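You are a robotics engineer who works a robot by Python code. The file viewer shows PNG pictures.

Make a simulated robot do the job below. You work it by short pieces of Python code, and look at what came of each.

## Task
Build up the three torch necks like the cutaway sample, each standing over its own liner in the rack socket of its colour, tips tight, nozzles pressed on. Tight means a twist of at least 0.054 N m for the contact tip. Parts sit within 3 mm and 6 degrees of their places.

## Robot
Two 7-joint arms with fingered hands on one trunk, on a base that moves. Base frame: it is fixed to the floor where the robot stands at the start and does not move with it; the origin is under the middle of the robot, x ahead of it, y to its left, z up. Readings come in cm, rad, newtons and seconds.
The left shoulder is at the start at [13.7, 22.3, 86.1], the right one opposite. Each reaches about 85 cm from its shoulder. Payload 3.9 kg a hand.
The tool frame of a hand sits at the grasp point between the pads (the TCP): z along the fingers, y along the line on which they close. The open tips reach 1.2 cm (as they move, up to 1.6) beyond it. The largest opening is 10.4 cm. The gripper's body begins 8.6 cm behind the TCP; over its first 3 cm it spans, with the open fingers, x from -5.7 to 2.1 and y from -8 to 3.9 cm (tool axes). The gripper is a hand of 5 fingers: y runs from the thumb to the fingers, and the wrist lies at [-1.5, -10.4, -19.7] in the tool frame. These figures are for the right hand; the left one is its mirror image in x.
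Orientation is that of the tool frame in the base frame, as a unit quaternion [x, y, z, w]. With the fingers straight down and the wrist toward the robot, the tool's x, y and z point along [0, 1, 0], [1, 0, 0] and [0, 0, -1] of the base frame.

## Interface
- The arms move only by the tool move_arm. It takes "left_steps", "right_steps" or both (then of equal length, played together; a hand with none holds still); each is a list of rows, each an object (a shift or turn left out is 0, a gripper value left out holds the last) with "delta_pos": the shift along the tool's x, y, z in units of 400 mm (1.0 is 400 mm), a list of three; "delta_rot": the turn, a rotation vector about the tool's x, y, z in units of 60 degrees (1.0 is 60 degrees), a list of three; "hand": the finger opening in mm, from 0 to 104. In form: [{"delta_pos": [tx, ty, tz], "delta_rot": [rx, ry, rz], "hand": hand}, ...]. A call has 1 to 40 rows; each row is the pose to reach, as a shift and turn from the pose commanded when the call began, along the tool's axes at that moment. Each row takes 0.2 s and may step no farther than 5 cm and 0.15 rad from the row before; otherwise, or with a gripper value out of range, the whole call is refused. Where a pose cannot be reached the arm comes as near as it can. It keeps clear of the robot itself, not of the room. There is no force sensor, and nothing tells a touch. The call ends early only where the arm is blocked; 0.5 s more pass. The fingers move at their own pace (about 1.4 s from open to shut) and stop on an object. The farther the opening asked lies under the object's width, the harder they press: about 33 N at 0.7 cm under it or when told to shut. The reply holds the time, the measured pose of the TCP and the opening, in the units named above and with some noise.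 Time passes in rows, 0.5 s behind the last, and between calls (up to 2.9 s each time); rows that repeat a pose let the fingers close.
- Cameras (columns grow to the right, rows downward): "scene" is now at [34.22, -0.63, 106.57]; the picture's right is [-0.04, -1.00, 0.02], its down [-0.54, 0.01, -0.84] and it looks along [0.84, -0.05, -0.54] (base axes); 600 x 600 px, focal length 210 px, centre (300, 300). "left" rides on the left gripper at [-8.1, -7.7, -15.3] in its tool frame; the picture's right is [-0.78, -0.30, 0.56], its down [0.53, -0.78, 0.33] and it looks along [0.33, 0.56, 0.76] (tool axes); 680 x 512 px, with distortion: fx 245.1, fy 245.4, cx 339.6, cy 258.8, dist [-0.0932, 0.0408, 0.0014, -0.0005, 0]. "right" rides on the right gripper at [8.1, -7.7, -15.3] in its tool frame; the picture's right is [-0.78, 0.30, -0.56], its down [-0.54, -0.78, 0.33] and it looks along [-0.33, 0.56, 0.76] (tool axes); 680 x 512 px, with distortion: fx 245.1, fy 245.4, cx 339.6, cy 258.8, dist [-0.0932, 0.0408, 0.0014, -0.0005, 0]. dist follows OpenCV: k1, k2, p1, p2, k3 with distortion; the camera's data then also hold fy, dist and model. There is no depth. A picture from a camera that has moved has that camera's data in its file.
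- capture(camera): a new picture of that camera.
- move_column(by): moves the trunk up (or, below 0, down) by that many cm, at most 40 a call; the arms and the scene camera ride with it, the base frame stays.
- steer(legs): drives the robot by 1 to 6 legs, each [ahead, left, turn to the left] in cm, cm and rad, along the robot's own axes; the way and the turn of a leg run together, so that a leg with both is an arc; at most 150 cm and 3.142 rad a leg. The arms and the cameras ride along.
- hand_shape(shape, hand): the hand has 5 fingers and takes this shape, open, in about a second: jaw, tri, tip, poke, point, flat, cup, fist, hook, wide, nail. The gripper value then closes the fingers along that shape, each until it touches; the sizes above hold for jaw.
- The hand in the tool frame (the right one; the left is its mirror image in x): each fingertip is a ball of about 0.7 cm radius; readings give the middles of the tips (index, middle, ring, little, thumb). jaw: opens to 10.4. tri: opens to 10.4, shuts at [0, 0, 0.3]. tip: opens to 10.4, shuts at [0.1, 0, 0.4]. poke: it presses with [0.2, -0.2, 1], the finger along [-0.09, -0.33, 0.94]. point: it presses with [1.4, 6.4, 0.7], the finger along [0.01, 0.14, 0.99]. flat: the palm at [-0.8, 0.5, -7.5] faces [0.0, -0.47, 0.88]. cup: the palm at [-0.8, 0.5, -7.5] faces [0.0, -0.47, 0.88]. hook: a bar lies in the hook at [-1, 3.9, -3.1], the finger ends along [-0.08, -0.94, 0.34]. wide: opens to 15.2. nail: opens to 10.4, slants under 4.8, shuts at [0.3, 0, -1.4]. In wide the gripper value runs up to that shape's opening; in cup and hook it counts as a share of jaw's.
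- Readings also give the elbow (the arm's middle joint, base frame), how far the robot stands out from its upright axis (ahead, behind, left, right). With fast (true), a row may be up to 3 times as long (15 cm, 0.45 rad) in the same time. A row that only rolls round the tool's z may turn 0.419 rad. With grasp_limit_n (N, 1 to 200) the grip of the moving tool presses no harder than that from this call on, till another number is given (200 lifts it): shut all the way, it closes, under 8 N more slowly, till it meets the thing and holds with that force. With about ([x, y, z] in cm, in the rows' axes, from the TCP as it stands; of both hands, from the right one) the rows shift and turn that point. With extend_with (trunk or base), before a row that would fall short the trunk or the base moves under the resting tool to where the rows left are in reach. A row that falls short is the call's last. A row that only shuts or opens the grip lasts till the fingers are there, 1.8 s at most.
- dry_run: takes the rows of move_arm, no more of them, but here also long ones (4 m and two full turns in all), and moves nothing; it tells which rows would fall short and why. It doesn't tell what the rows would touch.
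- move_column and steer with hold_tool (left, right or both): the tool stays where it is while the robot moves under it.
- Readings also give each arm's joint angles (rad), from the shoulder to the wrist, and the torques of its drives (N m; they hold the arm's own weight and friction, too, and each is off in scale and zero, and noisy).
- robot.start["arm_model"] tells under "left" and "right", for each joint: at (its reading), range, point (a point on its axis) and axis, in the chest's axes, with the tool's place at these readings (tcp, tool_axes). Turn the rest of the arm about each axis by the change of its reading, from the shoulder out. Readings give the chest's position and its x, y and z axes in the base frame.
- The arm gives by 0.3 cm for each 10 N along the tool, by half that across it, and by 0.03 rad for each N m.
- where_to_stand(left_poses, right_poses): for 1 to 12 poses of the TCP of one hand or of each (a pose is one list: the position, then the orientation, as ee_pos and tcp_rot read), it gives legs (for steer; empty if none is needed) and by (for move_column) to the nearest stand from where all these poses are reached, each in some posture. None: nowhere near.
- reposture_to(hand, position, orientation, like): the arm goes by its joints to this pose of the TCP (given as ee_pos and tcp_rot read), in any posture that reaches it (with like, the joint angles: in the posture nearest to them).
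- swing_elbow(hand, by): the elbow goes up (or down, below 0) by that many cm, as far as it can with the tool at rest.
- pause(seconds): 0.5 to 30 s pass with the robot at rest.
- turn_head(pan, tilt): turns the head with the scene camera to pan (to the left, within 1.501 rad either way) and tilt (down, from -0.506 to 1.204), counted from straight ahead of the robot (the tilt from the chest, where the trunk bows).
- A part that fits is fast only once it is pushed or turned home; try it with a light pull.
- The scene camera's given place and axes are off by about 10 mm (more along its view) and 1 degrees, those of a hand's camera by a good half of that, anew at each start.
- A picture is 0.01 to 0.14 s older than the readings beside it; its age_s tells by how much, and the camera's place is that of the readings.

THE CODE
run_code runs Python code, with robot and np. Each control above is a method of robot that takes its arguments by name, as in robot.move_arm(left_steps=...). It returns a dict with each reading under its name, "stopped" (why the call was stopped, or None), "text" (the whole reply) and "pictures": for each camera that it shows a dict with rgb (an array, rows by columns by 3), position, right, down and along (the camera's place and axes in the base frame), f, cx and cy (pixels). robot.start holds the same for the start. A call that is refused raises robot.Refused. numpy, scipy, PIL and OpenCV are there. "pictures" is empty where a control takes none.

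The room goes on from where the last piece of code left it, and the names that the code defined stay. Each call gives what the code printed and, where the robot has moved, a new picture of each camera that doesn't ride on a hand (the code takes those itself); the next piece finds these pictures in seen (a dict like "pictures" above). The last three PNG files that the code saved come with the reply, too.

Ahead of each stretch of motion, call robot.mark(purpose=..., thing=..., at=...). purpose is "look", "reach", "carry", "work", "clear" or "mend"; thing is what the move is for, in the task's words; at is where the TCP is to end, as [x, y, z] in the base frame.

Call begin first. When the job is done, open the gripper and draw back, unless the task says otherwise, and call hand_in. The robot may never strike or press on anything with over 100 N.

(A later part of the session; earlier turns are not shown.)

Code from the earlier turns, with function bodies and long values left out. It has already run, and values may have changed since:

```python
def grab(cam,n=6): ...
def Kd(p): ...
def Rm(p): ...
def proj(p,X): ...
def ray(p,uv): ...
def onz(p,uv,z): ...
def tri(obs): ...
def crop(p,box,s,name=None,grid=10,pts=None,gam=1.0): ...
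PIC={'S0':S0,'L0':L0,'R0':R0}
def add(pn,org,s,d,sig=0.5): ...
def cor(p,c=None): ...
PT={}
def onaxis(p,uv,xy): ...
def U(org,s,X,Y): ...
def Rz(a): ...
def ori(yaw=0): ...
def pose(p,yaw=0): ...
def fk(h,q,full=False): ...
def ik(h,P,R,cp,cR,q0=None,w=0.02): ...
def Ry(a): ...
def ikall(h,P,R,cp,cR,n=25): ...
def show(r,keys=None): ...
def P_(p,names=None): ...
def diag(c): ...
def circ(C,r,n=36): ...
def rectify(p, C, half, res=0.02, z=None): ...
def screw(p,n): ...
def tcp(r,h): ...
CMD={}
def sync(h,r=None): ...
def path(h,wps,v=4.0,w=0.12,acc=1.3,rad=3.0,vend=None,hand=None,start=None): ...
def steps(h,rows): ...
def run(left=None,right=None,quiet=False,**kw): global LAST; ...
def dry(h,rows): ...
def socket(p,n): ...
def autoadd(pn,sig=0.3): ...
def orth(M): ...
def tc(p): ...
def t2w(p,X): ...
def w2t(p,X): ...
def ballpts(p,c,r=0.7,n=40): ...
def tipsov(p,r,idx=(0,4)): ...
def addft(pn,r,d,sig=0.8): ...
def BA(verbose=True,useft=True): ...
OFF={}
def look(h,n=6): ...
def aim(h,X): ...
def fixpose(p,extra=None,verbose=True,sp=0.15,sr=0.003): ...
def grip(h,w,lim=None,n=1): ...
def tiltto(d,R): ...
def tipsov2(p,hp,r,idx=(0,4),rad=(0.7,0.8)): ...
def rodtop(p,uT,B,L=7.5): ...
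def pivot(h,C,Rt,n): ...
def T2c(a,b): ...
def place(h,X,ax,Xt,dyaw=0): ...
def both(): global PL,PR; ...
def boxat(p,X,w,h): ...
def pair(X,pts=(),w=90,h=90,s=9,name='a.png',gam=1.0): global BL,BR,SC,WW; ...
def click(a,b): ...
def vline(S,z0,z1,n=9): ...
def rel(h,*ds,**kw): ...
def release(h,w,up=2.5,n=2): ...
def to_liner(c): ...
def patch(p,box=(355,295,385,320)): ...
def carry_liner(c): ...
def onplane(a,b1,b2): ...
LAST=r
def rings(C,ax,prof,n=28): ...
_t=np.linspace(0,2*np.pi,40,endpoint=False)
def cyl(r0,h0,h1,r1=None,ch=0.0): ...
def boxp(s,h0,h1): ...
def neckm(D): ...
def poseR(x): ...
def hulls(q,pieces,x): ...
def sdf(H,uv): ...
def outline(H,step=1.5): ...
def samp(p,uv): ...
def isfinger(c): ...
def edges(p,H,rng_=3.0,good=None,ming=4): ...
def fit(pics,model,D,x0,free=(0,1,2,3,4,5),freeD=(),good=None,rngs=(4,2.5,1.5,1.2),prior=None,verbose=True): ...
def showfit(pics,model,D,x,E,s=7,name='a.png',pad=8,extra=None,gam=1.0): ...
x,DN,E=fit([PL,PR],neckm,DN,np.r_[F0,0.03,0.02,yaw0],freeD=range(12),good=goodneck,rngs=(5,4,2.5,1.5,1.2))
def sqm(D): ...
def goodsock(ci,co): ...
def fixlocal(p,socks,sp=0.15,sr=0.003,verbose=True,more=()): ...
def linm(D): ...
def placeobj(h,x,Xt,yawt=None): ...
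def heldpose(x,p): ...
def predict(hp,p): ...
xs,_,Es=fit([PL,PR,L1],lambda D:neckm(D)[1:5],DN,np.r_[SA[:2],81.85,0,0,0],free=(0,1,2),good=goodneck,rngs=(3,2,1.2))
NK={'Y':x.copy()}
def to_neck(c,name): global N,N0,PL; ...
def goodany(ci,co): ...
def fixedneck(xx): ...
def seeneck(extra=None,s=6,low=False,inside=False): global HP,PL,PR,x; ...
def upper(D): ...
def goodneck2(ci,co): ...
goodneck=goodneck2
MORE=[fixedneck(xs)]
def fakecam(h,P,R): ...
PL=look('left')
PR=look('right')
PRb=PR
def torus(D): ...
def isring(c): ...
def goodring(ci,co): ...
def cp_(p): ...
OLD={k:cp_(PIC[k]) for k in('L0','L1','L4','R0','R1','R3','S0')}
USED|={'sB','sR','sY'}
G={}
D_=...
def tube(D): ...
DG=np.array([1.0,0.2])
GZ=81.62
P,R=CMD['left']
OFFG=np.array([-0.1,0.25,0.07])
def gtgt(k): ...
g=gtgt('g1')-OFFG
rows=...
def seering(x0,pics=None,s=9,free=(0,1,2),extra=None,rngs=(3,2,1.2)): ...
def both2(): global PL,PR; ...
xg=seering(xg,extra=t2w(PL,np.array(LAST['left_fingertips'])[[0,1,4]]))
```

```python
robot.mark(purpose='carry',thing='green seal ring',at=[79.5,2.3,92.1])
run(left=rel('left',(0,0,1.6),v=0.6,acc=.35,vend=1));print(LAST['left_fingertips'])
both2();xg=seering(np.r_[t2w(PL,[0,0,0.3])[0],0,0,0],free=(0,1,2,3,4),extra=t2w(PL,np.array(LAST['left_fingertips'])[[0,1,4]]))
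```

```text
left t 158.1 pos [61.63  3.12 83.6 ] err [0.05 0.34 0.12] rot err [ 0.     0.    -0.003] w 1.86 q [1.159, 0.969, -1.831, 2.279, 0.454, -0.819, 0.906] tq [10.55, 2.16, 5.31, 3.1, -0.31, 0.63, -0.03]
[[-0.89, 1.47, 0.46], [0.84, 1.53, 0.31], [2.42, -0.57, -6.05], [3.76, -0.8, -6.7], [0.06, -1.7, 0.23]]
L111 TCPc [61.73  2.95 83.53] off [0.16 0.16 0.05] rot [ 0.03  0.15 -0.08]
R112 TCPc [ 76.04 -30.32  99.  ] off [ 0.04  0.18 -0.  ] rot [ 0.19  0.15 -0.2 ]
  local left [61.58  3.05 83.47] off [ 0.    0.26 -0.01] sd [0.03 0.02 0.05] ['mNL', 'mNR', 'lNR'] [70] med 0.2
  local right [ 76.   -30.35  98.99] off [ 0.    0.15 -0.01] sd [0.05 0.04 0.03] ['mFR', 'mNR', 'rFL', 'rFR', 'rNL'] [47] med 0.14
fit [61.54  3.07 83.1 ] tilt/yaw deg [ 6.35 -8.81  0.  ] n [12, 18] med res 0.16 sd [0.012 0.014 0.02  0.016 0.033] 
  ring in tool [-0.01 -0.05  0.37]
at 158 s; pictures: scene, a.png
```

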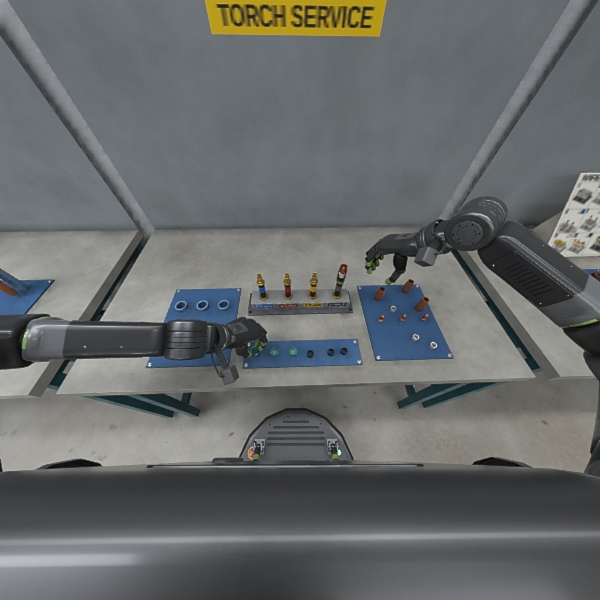

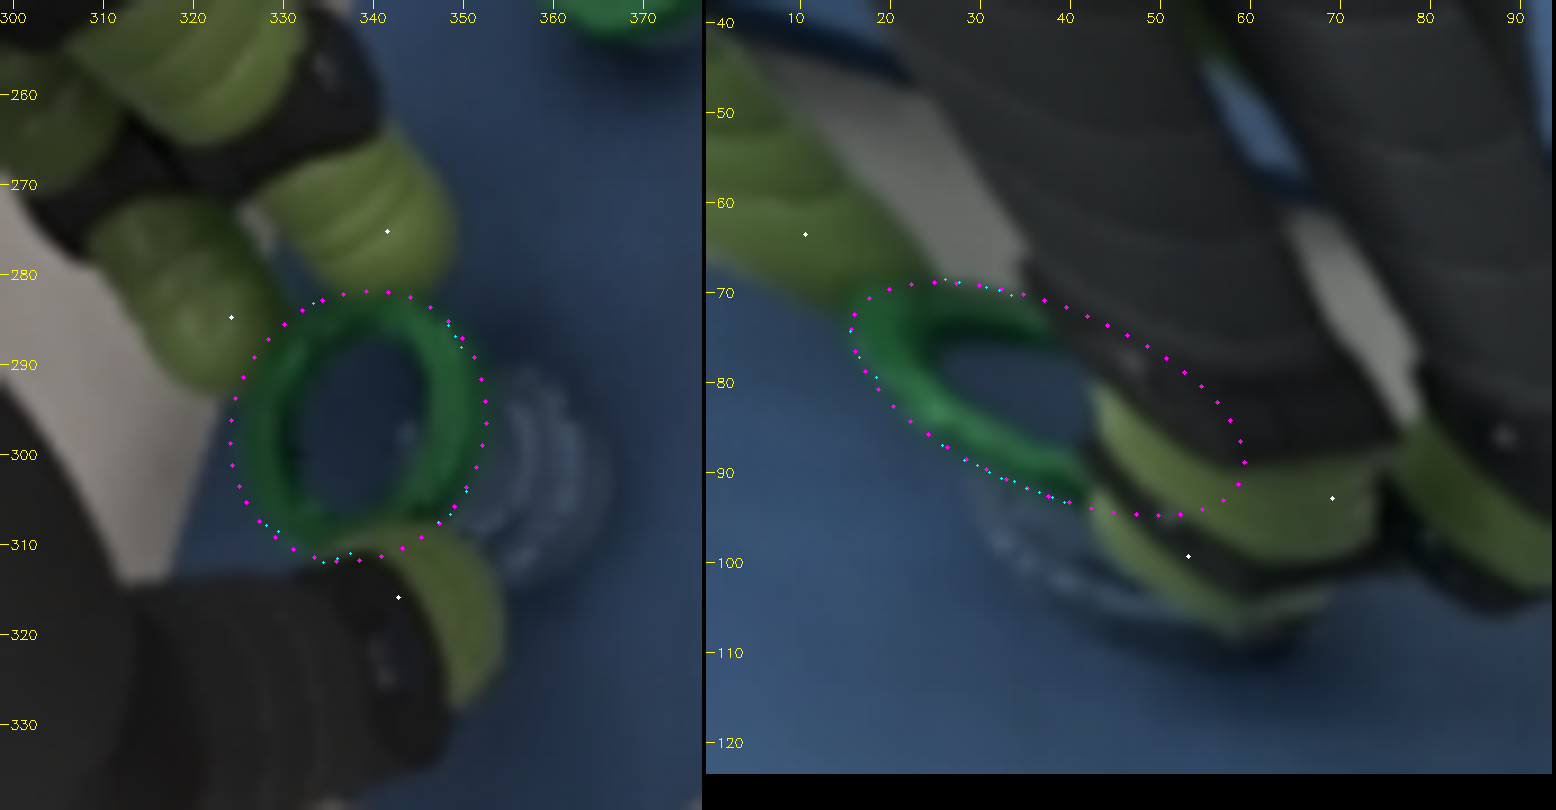

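```python
for c in 'BRY':
    x0=np.r_[PT['s'+c][:2],81.84,0,0,0.037]
    NK[c],_,E=fit([PL,PR],upper,DN,x0,free=(0,1,2,3,4),good=goodneck,rngs=(2,1.2));print(c,'top',(NK[c][:3]+poseR(NK[c])[:,2]*12.92-PT['s'+c]).round(2))
def lower(D): return neckm(D)[1:5]
def neckfix(c,top=False): return ((upper if top else lower)(DN),NK[c],goodneck)
def ntop(c,h=12.92): return NK[c][:3]+poseR(NK[c])[:,2]*h
OFFR=np.array([0.06,0.28,0.02])
hov=ntop('B')+[0,0,1.25];P=CMD['left'][0]
run(left=path('left',[(P+[0.5,0,3],None),(hov-OFFR+[-7,0,1.2],None),(hov-OFFR+[-1.2,0,0.9],None),(hov-OFFR,None)],v=3.2,acc=.7,rad=2.5,vend=.5));print(LAST['left_fingertips'])
MORE=[fixedneck(xs)]+[neckfix(c) for c in 'BRY']
both2();xg=seering(np.r_[t2w(PL,[0,0,0.35])[0],0,0,0],free=(0,1,2,3,4),extra=rings(ntop('B'),[0,0,1],[(0.49,0)],12));print(xg[:3]-ntop('B'))
```

```text
fit [79.47  2.35 81.9 ] tilt/yaw deg [0.51 0.08 2.12] n [46, 72] med res 0.24 sd [0.022 0.032 0.024 0.003 0.002] 
B top [-0.02 -0.06 10.86]
fit [79.76 -5.69 81.84] tilt/yaw deg [-0.    0.19  2.12] n [110, 78] med res 0.22 sd [0.018 0.014 0.011 0.002 0.002] 
R top [-0.01  0.   10.8 ]
fit [ 80.09 -13.69  81.82] tilt/yaw deg [0.09 0.16 2.12] n [119, 74] med res 0.2 sd [0.016 0.012 0.01  0.002 0.002] 
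Y top [-0.02 -0.02 10.79]
left t 161.4 pos [79.5   2.19 96.09] err [0.07 0.24 0.04] rot err [-0.001  0.002 -0.004] w 1.96 q [1.55, 0.777, -1.712, 1.81, 1.299, -0.798, 0.347] tq [16.34, -1.28, 7.53, -0.09, -0.15, 0.93, -0.03]
[[-0.89, 1.51, 0.44], [0.84, 1.53, 0.31], [2.52, -0.66, -5.83], [3.65, -0.68, -6.51], [0.06, -1.7, 0.23]]
L113 TCPc [79.5   2.13 96.17] off [0.07 0.18 0.12] rot [-0.02  0.14 -0.13]
R114 TCPc [ 76.07 -30.34  98.97] off [ 0.07  0.16 -0.03] rot [ 0.2   0.17 -0.2 ]
  local left [79.49  2.27 95.99] off [ 0.06  0.32 -0.06] sd [0.02 0.02 0.03] ['mFL', 'mFR', 'lFR'] [59, 36, 52, 60] med 0.15
  local right [ 75.99 -30.34  98.96] off [-0.01  0.16 -0.04] sd [0.04 0.02 0.03] ['mFL', 'mFR', 'mNR', 'rFL', 'rFR', 'rNL'] [49, 37, 58, 48] med 0.15
fit [79.51  2.34 95.5 ] tilt/yaw deg [ 3.29 -3.53  0.  ] n [26, 19] med res 0.1 sd [0.013 0.01  0.014 0.015 0.014] 
  ring in tool [ 0.06 -0.03  0.49]
[0.026 0.104 0.678]
at 161 s; pictures: scene, a.png
```

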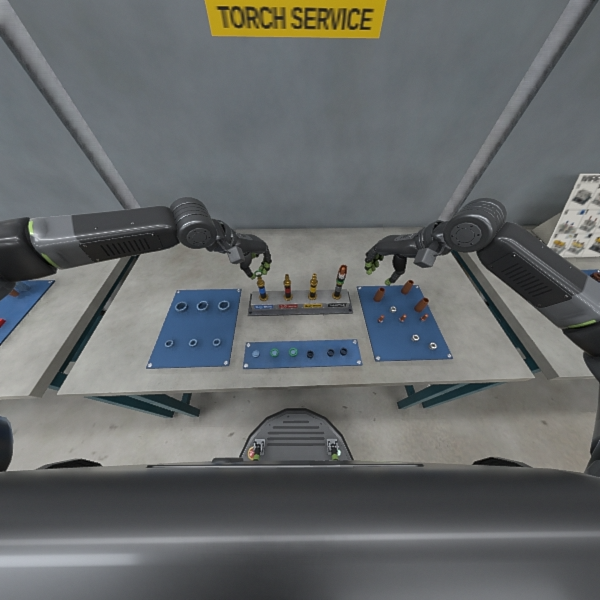

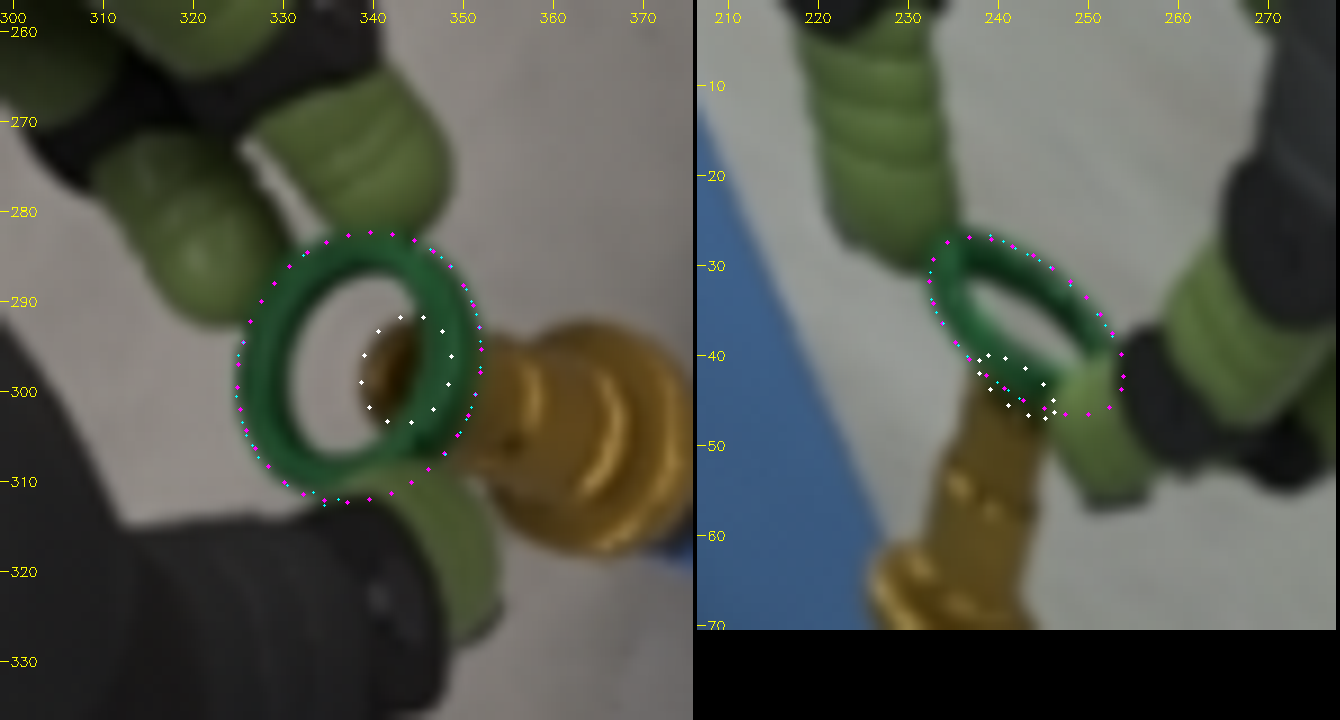

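```python
NK['B']=np.r_[PT['sB'][:2]+[-0.03,0],81.84,0,0.002,0.037];MORE=[fixedneck(xs)]+[neckfix(c) for c in 'BRY']
c='B';xg[5]=0;HG=heldpose(xg,PL)
def axis_at(c,z): return ntop(c,z-NK[c][2])
Pa,Ra=placeobj('left',xg,axis_at(c,94.6));Pb,_=placeobj('left',xg,axis_at(c,92.6))
run(left=path('left',[(Pa,Ra),(Pb,None)],v=0.6,w=0.04,acc=.4,rad=.4))
both2();xg=seering(predict(HG,PL),free=(0,1,2,3,4),rngs=(2,1.2));print(xg[:3]-axis_at(c,91.78))
```

```text
left t 163.4 pos [79.49  2.1  93.28] err [0.05 0.17 0.12] rot err [ 0.002  0.004 -0.003] w 1.88 q [1.522, 0.77, -1.744, 1.745, 1.407, -0.726, 0.267] tq [16.7, -0.07, 7.76, 0.32, 0.02, 0.89, -0.04]
L115 TCPc [79.46  2.15 93.23] off [0.02 0.22 0.07] rot [ 0.31  0.34 -0.17]
R116 TCPc [ 76.09 -30.31  99.1 ] off [0.09 0.19 0.1 ] rot [ 0.16  0.19 -0.24]
  local left [79.5   2.23 93.14] off [ 0.06  0.29 -0.01] sd [0.02 0.01 0.03] ['mFL', 'mFR', 'lFR'] [50, 46, 61, 65] med 0.16
  local right [ 76.02 -30.33  98.96] off [ 0.02  0.17 -0.04] sd [0.03 0.02 0.03] ['mFL', 'mFR', 'mNR', 'rFL', 'rFR', 'rNL'] [52, 47, 57, 47] med 0.13
fit [79.5   2.23 92.69] tilt/yaw deg [ 1.04 -0.65  0.01] n [24, 11] med res 0.12 sd [0.023 0.009 0.034 0.027 0.025] 
  ring in tool [0.04 0.   0.45]
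[-0.    -0.058  0.909]
at 163 s; pictures: scene, a.png
```

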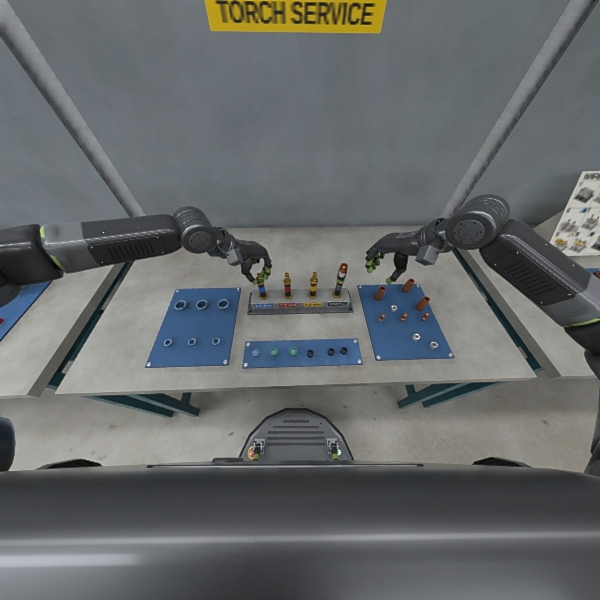

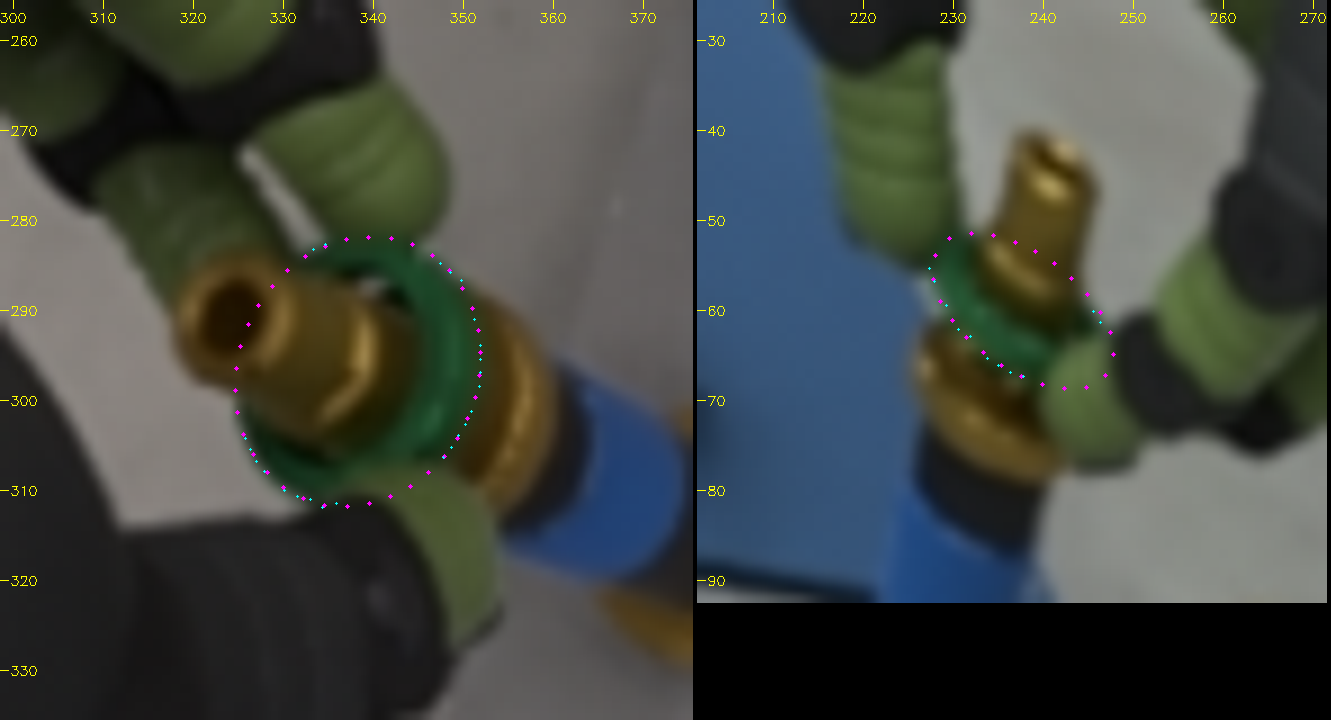

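```python
run(left=rel('left',(0,0.05,-0.3),(0,0.05,-0.98),v=0.35,acc=.3))
both2()
xsg,_,E=fit([PL,PR],torus,DG,np.r_[xs[:2],91.8,0,0,0],free=(2,),good=goodring,rngs=(2,1.2))
xg=seering(predict(HG,PL),free=(0,1,2,3,4),rngs=(2,1.2));print(xg[:3]-axis_at(c,91.78),LAST['left_fingertips'])
```

```text
left t 164.5 pos [79.59  2.31 92.27] err [0.15 0.33 0.09] rot err [ 0.004  0.003 -0.003] w 1.89 q [1.503, 0.766, -1.747, 1.737, 1.393, -0.71, 0.265] tq [15.48, 0.15, 6.87, -0.23, 0.02, 0.7, -0.13]
L117 TCPc [79.59  2.12 92.31] off [0.15 0.14 0.14] rot [ 0.16  0.24 -0.27]
R118 TCPc [ 76.09 -30.31  99.1 ] off [0.09 0.19 0.1 ] rot [ 0.16  0.19 -0.24]
  local left [79.51  2.25 92.23] off [0.06 0.27 0.06] sd [0.02 0.01 0.02] ['mFL', 'mFR', 'lFR'] [55, 47, 69, 68] med 0.15
  local right [ 76.03 -30.33  98.95] off [ 0.03  0.17 -0.05] sd [0.03 0.02 0.03] ['mFL', 'mFR', 'mNR', 'rFL', 'rFR', 'rNL'] [49, 38, 57, 46] med 0.12
fit [ 80.44 -21.7   91.76] tilt/yaw deg [0. 0. 0.] n [16, 14] med res 0.11 sd [0.01] 
fit [79.48  2.25 91.95] tilt/yaw deg [ 3.27 -5.02  0.02] n [24, 7] med res 0.12 sd [0.017 0.008 0.028 0.024 0.032] 
  ring in tool [ 0.01 -0.02  0.28]
[-0.017 -0.034  0.169] [[-0.89, 1.51, 0.44], [0.85, 1.61, 0.38], [2.54, -0.59, -6.14], [3.53, -0.68, -6.57], [0.06, -1.7, 0.23]]
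at 164 s; pictures: scene, a.png
```

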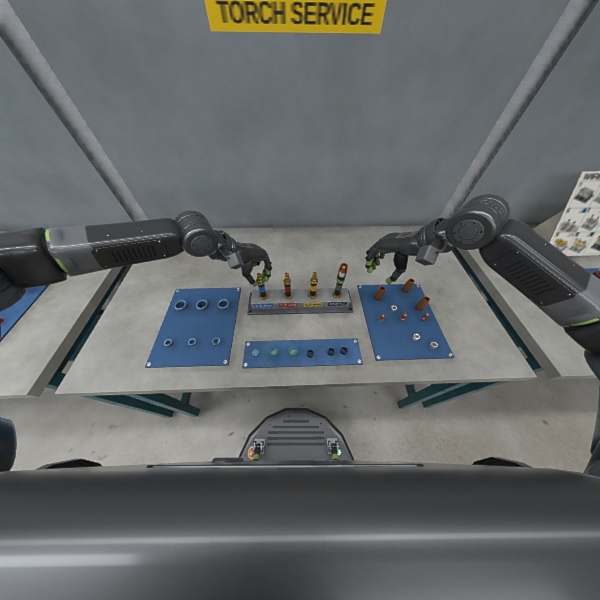

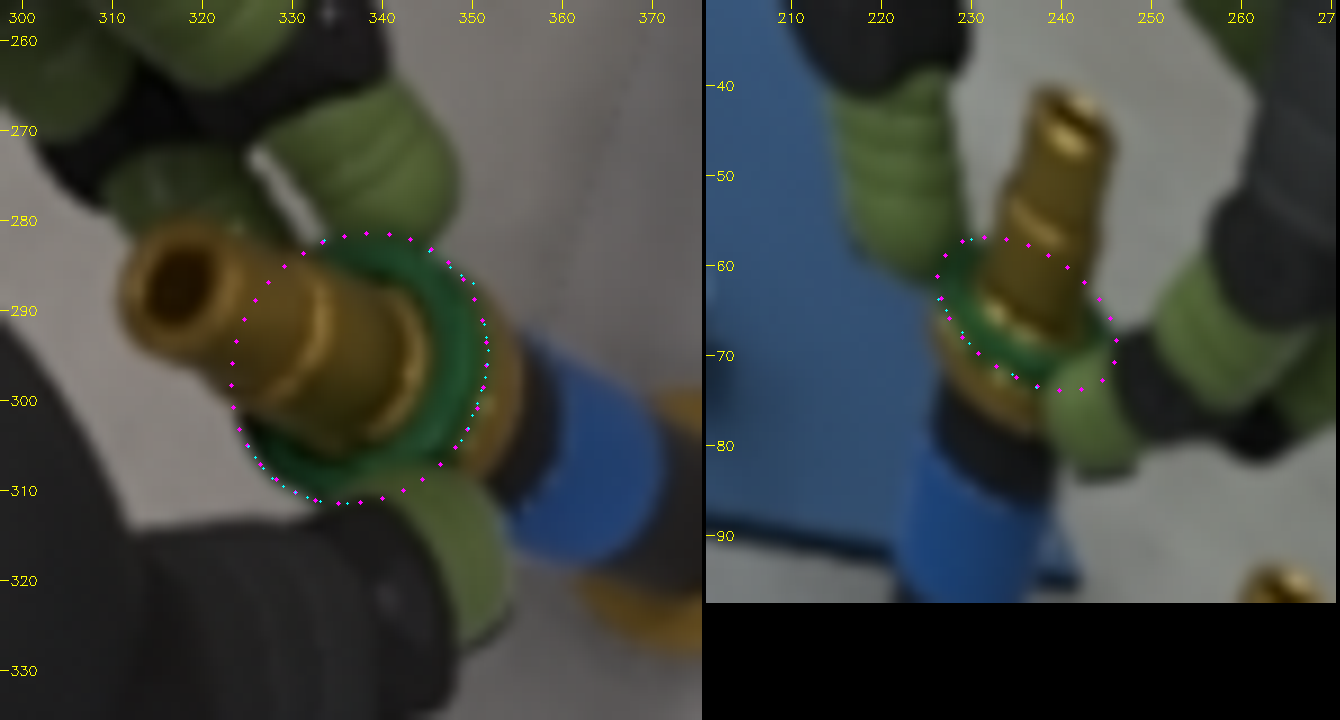

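```python
run(left=rel('left',(0,0.02,-0.25),v=0.15,acc=.2))
both2()
xg=seering(xg,free=(0,1,2,3,4),rngs=(2,1.2),s=12);print(xg[:3]-axis_at(c,91.76),LAST['left_fingertips'])
```

```text
left t 165.5 pos [79.51  2.22 92.12] err [0.07 0.22 0.19] rot err [ 0.003  0.002 -0.003] w 1.79 q [1.497, 0.766, -1.747, 1.733, 1.391, -0.707, 0.262] tq [14.42, -0.45, 5.6, -0.26, -0.1, 0.29, -0.14]
L119 TCPc [79.58  2.14 92.02] off [0.13 0.14 0.09] rot [ 0.13  0.12 -0.02]
R120 TCPc [ 76.06 -30.33  99.1 ] off [0.06 0.17 0.1 ] rot [ 0.18  0.17 -0.23]
  local left [79.52  2.28 92.06] off [0.08 0.28 0.14] sd [0.02 0.01 0.02] ['mFL', 'mFR', 'lFR'] [52, 44, 54, 65] med 0.17
  local right [ 75.99 -30.34  98.96] off [-0.01  0.16 -0.04] sd [0.03 0.02 0.03] ['mFL', 'mFR', 'mNR', 'rFL', 'rFR', 'rNL'] [52, 45, 53, 44] med 0.15
fit [79.48  2.26 91.92] tilt/yaw deg [ 5.01 -1.15  0.02] n [18, 10] med res 0.11 sd [0.034 0.01  0.046 0.045 0.034] 
  ring in tool [-0.03 -0.02  0.15]
[-0.019 -0.025  0.16 ] [[-0.89, 1.51, 0.44], [0.91, 1.55, 0.28], [2.57, -0.51, -6.21], [3.55, -0.55, -6.83], [-0.08, -1.8, 0.29]]
at 165 s; pictures: scene, a.png
```

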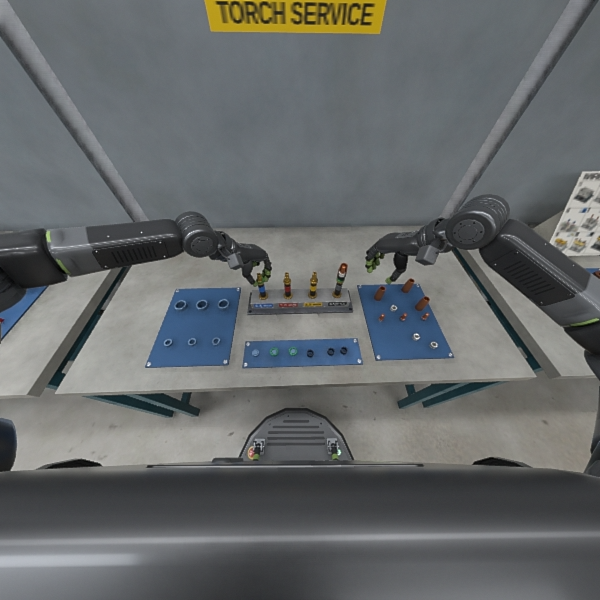

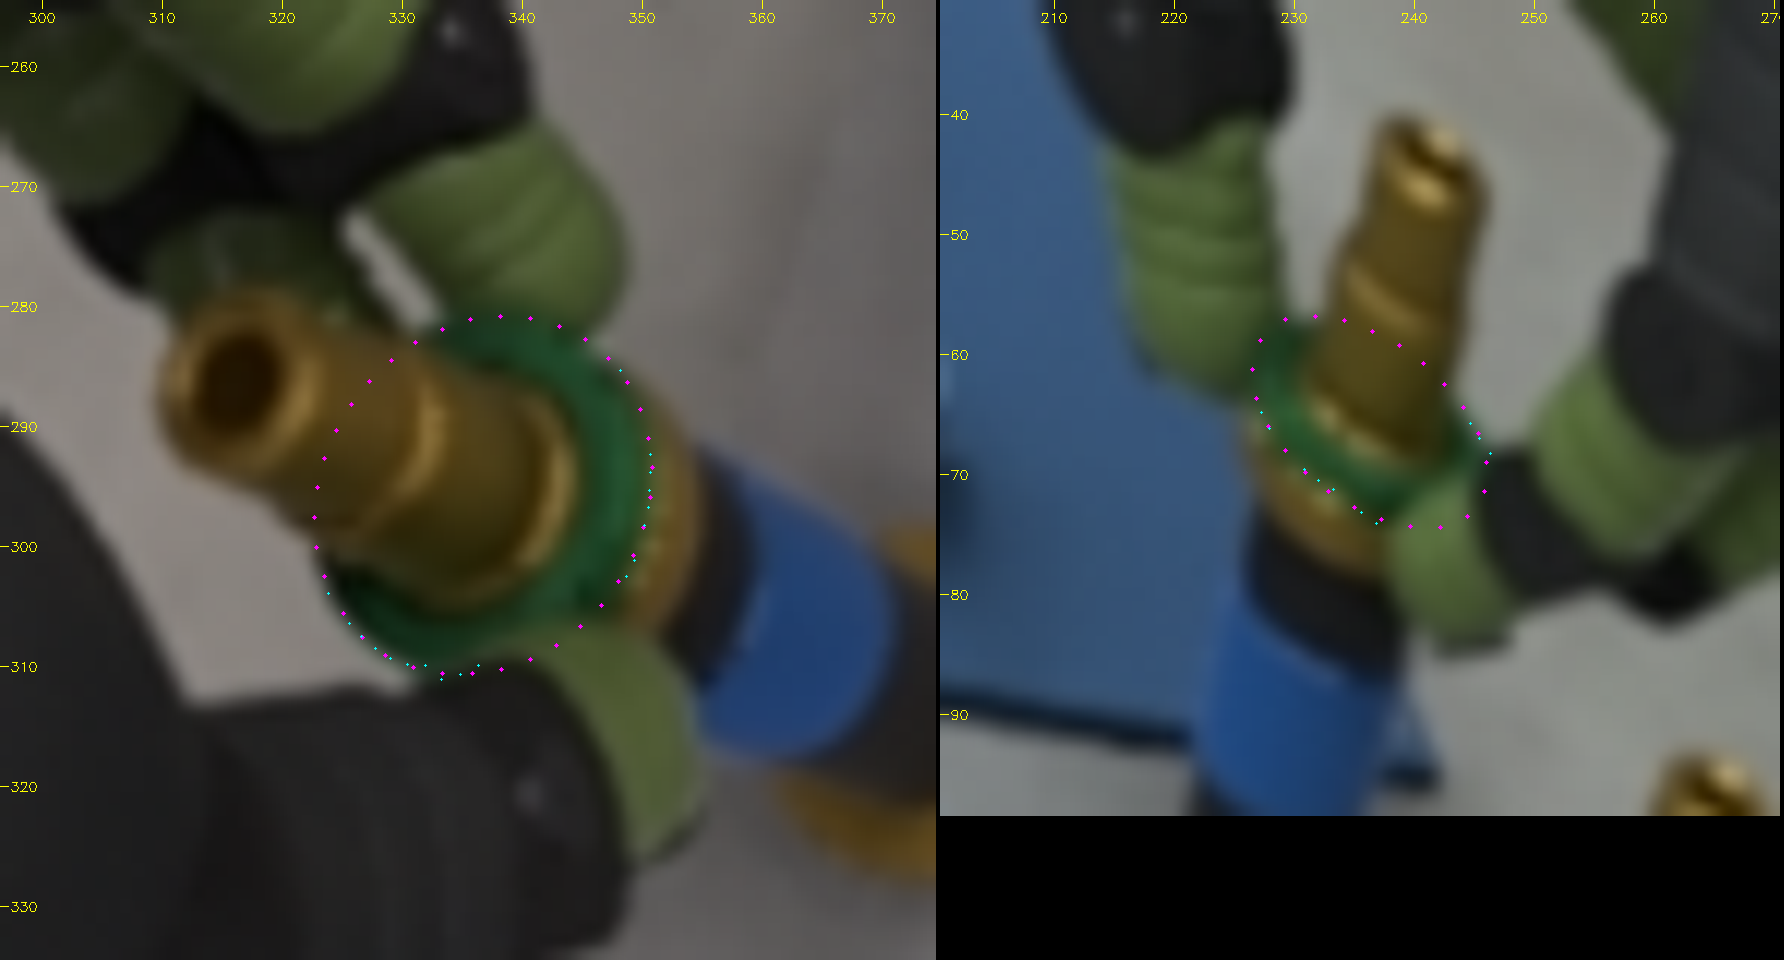

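```python
import inspect
import dis,copy
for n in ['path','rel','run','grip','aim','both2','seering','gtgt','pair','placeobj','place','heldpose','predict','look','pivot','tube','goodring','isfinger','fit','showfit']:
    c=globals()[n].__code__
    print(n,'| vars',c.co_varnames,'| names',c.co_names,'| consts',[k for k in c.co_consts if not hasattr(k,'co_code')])
C0=copy.deepcopy(CMD)
rows=rel('left',(0,0,3),hand=35)
print(len(rows),rows[0],rows[-1]); print(CMD['left'][0])
```

```text
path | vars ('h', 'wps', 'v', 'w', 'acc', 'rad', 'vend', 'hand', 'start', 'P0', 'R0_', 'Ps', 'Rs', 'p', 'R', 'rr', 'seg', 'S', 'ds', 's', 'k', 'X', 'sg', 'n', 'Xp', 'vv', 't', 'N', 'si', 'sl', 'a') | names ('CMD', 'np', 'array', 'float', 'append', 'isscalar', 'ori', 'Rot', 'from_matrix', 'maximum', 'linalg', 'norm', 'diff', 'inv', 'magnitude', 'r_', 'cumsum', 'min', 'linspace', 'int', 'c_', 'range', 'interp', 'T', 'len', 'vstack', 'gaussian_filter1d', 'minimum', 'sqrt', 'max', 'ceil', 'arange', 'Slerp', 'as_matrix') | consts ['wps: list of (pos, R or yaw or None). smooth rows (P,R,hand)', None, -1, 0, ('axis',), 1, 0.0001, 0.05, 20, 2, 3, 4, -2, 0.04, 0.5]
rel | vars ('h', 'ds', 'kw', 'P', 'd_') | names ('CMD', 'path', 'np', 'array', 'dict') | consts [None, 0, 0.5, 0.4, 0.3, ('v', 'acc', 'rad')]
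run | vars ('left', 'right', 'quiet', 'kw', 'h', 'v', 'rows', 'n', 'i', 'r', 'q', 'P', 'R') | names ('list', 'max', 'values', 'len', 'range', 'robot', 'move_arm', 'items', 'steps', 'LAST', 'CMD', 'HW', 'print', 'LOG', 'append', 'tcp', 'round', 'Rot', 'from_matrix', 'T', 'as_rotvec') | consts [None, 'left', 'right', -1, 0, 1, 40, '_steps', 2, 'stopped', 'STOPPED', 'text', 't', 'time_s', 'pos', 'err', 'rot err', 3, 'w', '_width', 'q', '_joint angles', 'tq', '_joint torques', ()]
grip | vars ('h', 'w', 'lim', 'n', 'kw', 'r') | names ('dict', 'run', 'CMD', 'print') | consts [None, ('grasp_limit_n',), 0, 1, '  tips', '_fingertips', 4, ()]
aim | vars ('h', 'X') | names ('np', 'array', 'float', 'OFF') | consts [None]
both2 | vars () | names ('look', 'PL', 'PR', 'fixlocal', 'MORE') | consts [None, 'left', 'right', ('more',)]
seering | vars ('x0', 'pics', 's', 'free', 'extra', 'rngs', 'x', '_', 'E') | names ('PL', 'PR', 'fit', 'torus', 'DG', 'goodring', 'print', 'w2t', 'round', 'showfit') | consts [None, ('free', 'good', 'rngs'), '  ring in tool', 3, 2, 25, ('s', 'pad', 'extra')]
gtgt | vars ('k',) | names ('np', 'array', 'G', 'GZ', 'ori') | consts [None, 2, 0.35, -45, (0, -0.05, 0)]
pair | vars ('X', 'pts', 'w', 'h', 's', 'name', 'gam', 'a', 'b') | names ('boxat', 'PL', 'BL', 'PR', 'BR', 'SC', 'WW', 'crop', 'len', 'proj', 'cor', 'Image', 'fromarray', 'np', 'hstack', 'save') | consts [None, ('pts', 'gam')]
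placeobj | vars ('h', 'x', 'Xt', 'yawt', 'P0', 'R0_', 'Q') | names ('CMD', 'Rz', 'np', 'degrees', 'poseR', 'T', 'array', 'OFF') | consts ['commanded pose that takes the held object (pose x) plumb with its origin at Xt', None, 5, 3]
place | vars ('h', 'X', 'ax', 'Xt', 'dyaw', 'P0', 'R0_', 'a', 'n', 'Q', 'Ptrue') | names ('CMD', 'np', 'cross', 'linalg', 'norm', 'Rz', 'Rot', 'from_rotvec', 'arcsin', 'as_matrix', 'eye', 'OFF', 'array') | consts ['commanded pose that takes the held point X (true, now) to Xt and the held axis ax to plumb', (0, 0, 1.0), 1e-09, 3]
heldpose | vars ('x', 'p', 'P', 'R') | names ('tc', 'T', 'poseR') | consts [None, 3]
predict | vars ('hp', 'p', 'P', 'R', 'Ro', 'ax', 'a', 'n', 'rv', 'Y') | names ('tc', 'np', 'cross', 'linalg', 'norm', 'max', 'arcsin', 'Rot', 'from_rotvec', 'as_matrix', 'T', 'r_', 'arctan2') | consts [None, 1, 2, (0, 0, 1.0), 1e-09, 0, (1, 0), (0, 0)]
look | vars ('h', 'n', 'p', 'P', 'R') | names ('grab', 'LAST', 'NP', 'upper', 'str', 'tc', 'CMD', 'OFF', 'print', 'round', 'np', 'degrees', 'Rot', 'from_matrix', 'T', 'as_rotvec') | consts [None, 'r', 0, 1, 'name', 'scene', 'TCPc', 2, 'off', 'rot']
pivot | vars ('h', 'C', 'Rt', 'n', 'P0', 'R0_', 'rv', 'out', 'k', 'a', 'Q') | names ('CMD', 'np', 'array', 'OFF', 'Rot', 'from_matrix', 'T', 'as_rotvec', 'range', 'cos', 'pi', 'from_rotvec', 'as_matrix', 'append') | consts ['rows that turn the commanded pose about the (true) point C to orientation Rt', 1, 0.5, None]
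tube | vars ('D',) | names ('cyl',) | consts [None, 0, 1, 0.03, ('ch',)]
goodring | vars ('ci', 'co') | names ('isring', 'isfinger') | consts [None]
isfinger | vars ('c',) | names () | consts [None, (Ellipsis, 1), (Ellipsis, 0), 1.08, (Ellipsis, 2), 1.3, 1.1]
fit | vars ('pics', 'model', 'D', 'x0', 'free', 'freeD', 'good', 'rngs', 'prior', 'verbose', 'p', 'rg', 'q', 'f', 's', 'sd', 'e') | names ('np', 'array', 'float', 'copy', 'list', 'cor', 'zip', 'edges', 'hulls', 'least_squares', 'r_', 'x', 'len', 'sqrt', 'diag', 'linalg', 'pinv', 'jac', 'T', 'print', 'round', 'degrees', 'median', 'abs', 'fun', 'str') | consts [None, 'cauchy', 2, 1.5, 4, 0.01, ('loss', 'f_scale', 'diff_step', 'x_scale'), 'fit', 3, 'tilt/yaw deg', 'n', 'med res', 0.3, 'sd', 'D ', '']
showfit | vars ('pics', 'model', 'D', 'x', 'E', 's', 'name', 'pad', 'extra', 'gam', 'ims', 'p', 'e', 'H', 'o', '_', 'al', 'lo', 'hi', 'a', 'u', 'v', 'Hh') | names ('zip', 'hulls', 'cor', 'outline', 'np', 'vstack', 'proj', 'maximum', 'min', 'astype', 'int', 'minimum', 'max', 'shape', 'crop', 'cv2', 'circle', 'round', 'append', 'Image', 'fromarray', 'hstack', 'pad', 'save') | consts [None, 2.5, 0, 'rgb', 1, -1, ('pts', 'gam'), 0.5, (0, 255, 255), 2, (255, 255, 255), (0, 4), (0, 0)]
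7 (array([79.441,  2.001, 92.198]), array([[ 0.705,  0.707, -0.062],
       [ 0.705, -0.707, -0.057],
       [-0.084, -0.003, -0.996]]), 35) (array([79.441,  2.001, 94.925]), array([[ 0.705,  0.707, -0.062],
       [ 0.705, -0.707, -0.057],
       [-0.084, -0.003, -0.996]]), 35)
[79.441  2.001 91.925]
at 165 s; pictures: none, as the robot has not moved
```

```python
both2()
pair((79.51,2.29,92.5),w=70,h=70,s=9,name='a.png')
pair((80.44,-21.70,94.5),w=90,h=90,s=7,name='b.png')
from PIL import Image
Image.fromarray(np.hstack([PL['rgb'],PR['rgb']])).save('c.png')
```

```text
L121 TCPc [79.58  2.14 92.02] off [0.13 0.14 0.09] rot [ 0.13  0.12 -0.02]
R122 TCPc [ 76.06 -30.33  99.1 ] off [0.06 0.17 0.1 ] rot [ 0.18  0.17 -0.23]
  local left [79.52  2.28 92.06] off [0.08 0.28 0.14] sd [0.02 0.01 0.02] ['mFL', 'mFR', 'lFR'] [59, 48, 63, 67] med 0.18
  local right [ 76.   -30.34  98.97] off [-0.    0.16 -0.03] sd [0.03 0.02 0.03] ['mFL', 'mFR', 'mNR', 'rFL', 'rFR', 'rNL'] [53, 45, 51, 46] med 0.15
Traceback (most recent call last):
  File "code98", line 5, in <module>
    Image.fromarray(np.hstack([PL['rgb'],PR['rgb']])).save('c.png')
    ~~~~~~~~~~~~~~~^^^^^^^^^^^^^^^^^^^^^^^^^^^^^^^^^^
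TypeError: Cannot handle this data type: (1, 1, 3), <f4
at 165 s; pictures: a.png, b.png
```

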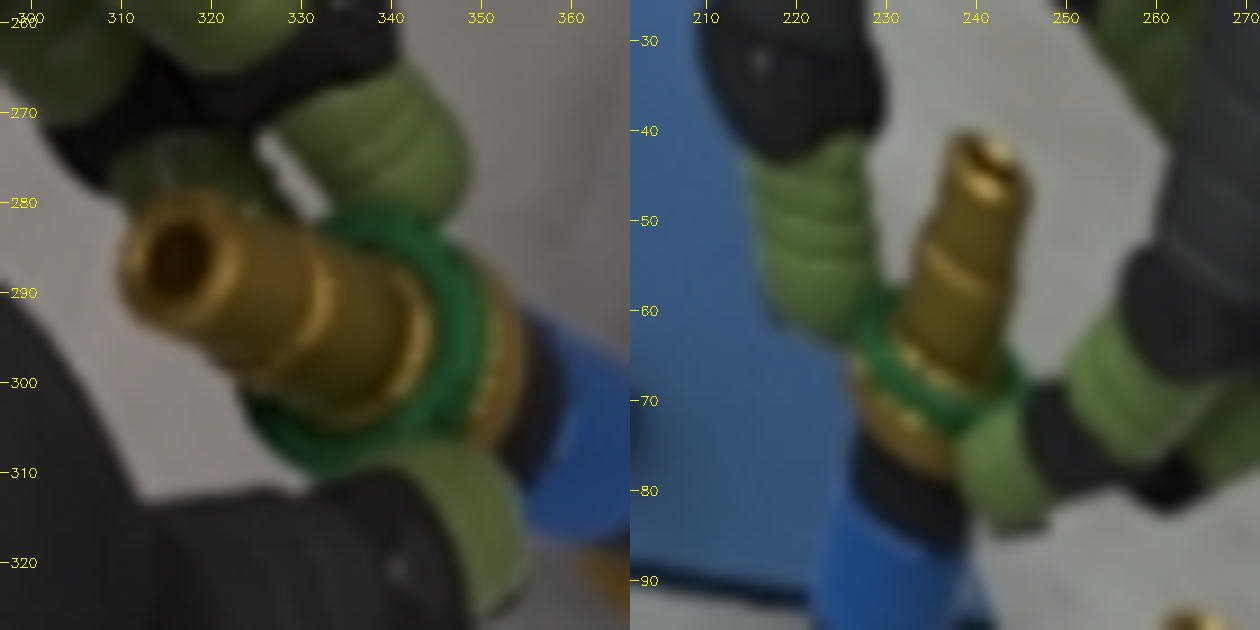

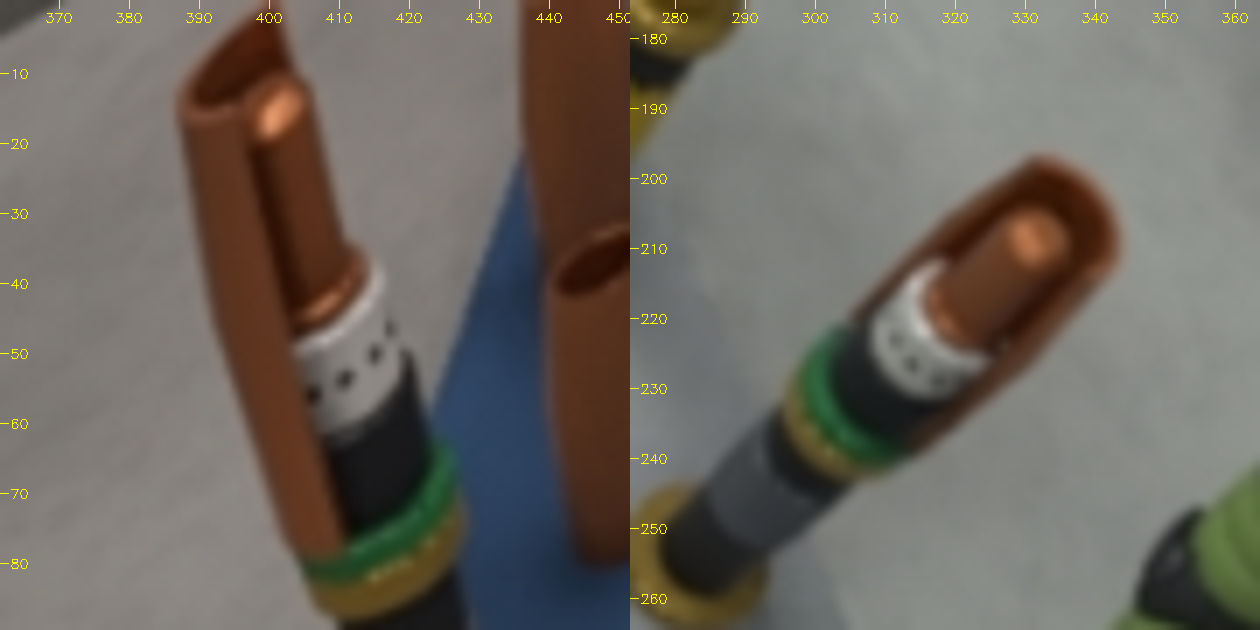

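```python
robot.mark(purpose='clear',thing='green seal ring on the blue neck',at=[79.5,2.3,97.5])
grip('left',35)
P0,R0=CMD['left']
T=gtgt('g2'); print(T)
robot.mark(purpose='reach',thing='green seal ring',at=[float(v) for v in T])
Pg=T-OFFG
rows=path('left',[(P0+(0,0,3.0),R0),(P0+(0,0,6.0),None if False else ori(-45)),(np.array([68,-0.8,96.0]),-45),(Pg+(0,0,6),-45),(Pg+(0,0,2.2),-45)],v=3.5,rad=2.0,hand=35)
print(len(rows)); print(np.array([r[0] for r in rows]).round(1))
```

```text
left t 167.1 pos [79.47  2.3  91.97] err [0.03 0.3  0.04] rot err [ 0.004  0.003 -0.003] w 3.4 q [1.497, 0.766, -1.747, 1.733, 1.388, -0.707, 0.264] tq [16.86, -0.7, 7.64, 0.29, 0.04, 0.89, -0.04]
  tips [-0.84, 2.42, 0.4] [0.93, 2.41, 0.47] [-0.01, -2.63, 0.36]
[61.68  -2.361 81.97 ]
12
[[79.4  2.  92.8]
 [79.4  2.  94.8]
 [79.1  1.9 97.5]
 [76.2  1.2 97.4]
 [73.   0.4 96.8]
 [69.8 -0.4 96.3]
 [67.1 -1.1 94.8]
 [65.1 -1.6 92.2]
 [63.1 -2.2 89.6]
 [61.8 -2.6 87. ]
 [61.8 -2.6 84.9]
 [61.8 -2.6 84.1]]
at 167 s; pictures: scene
```

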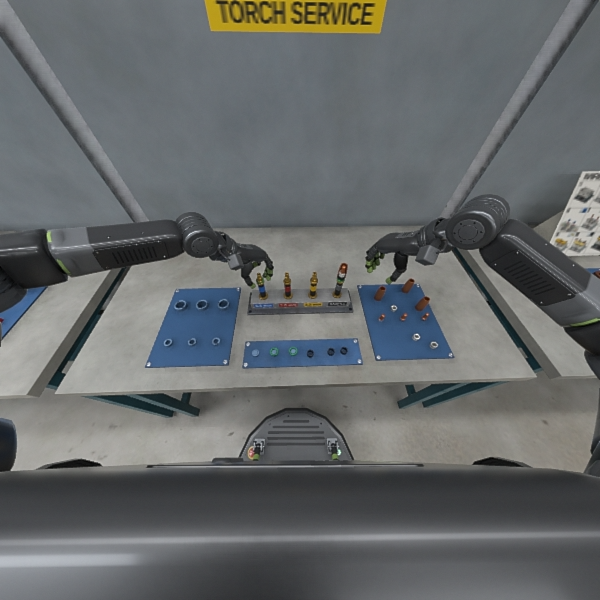

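```python
run(left=rows)
both2()
def seeon(c,z,model,D,good,free=(0,1,2),pics=None,name='a.png',rngs=(3,2,1.2),s=9):
    pics=pics or [PL,PR]
    x0=np.array([c[0],c[1],z,0,0,0.])
    x,_,E=fit(pics,model,D,x0,free=free,good=good,rngs=rngs)
    showfit(pics,model,D,x,E,s=s,pad=22,name=name)
    return x
pair((79.51,2.29,92.5),w=70,h=70,s=9,name='b.png')
xr=seeon(PT['sB'],91.8,torus,DG,goodring,free=(2,),pics=[PR])
pair(G['g2'][:3],w=70,h=70,s=9,name='c.png')
```

```text
left t 170.0 pos [61.69 -2.37 84.26] err [-0.09  0.24  0.16] rot err [0.003 0.003 0.   ] w 3.43 q [1.204, 0.771, -1.854, 2.26, 0.435, -0.948, 1.047] tq [11.84, 0.97, 5.42, 2.52, -0.46, 0.64, -0.04]
L123 TCPc [61.77 -2.58 84.18] off [-0.01  0.03  0.08] rot [ 0.04  0.12 -0.12]
R124 TCPc [ 76.07 -30.33  99.12] off [0.07 0.17 0.12] rot [ 0.16  0.16 -0.24]
  local left [61.7  -2.42 84.11] off [-0.08  0.19  0.01] sd [0.02 0.02 0.02] ['mFL', 'mNL', 'mFR', 'mNR', 'lNR', 'rNL'] [69, 0, 26, 66] med 0.2
  local right [ 76.01 -30.35  98.97] off [ 0.01  0.15 -0.03] sd [0.04 0.02 0.03] ['mFR', 'mNR', 'rFL', 'rFR', 'rNL'] [50, 46, 58, 50] med 0.12
fit [79.51  2.29 91.85] tilt/yaw deg [0. 0. 0.] n [17] med res 0.21 sd [0.019]
at 170 s; pictures: scene, b.png, a.png, c.png
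```

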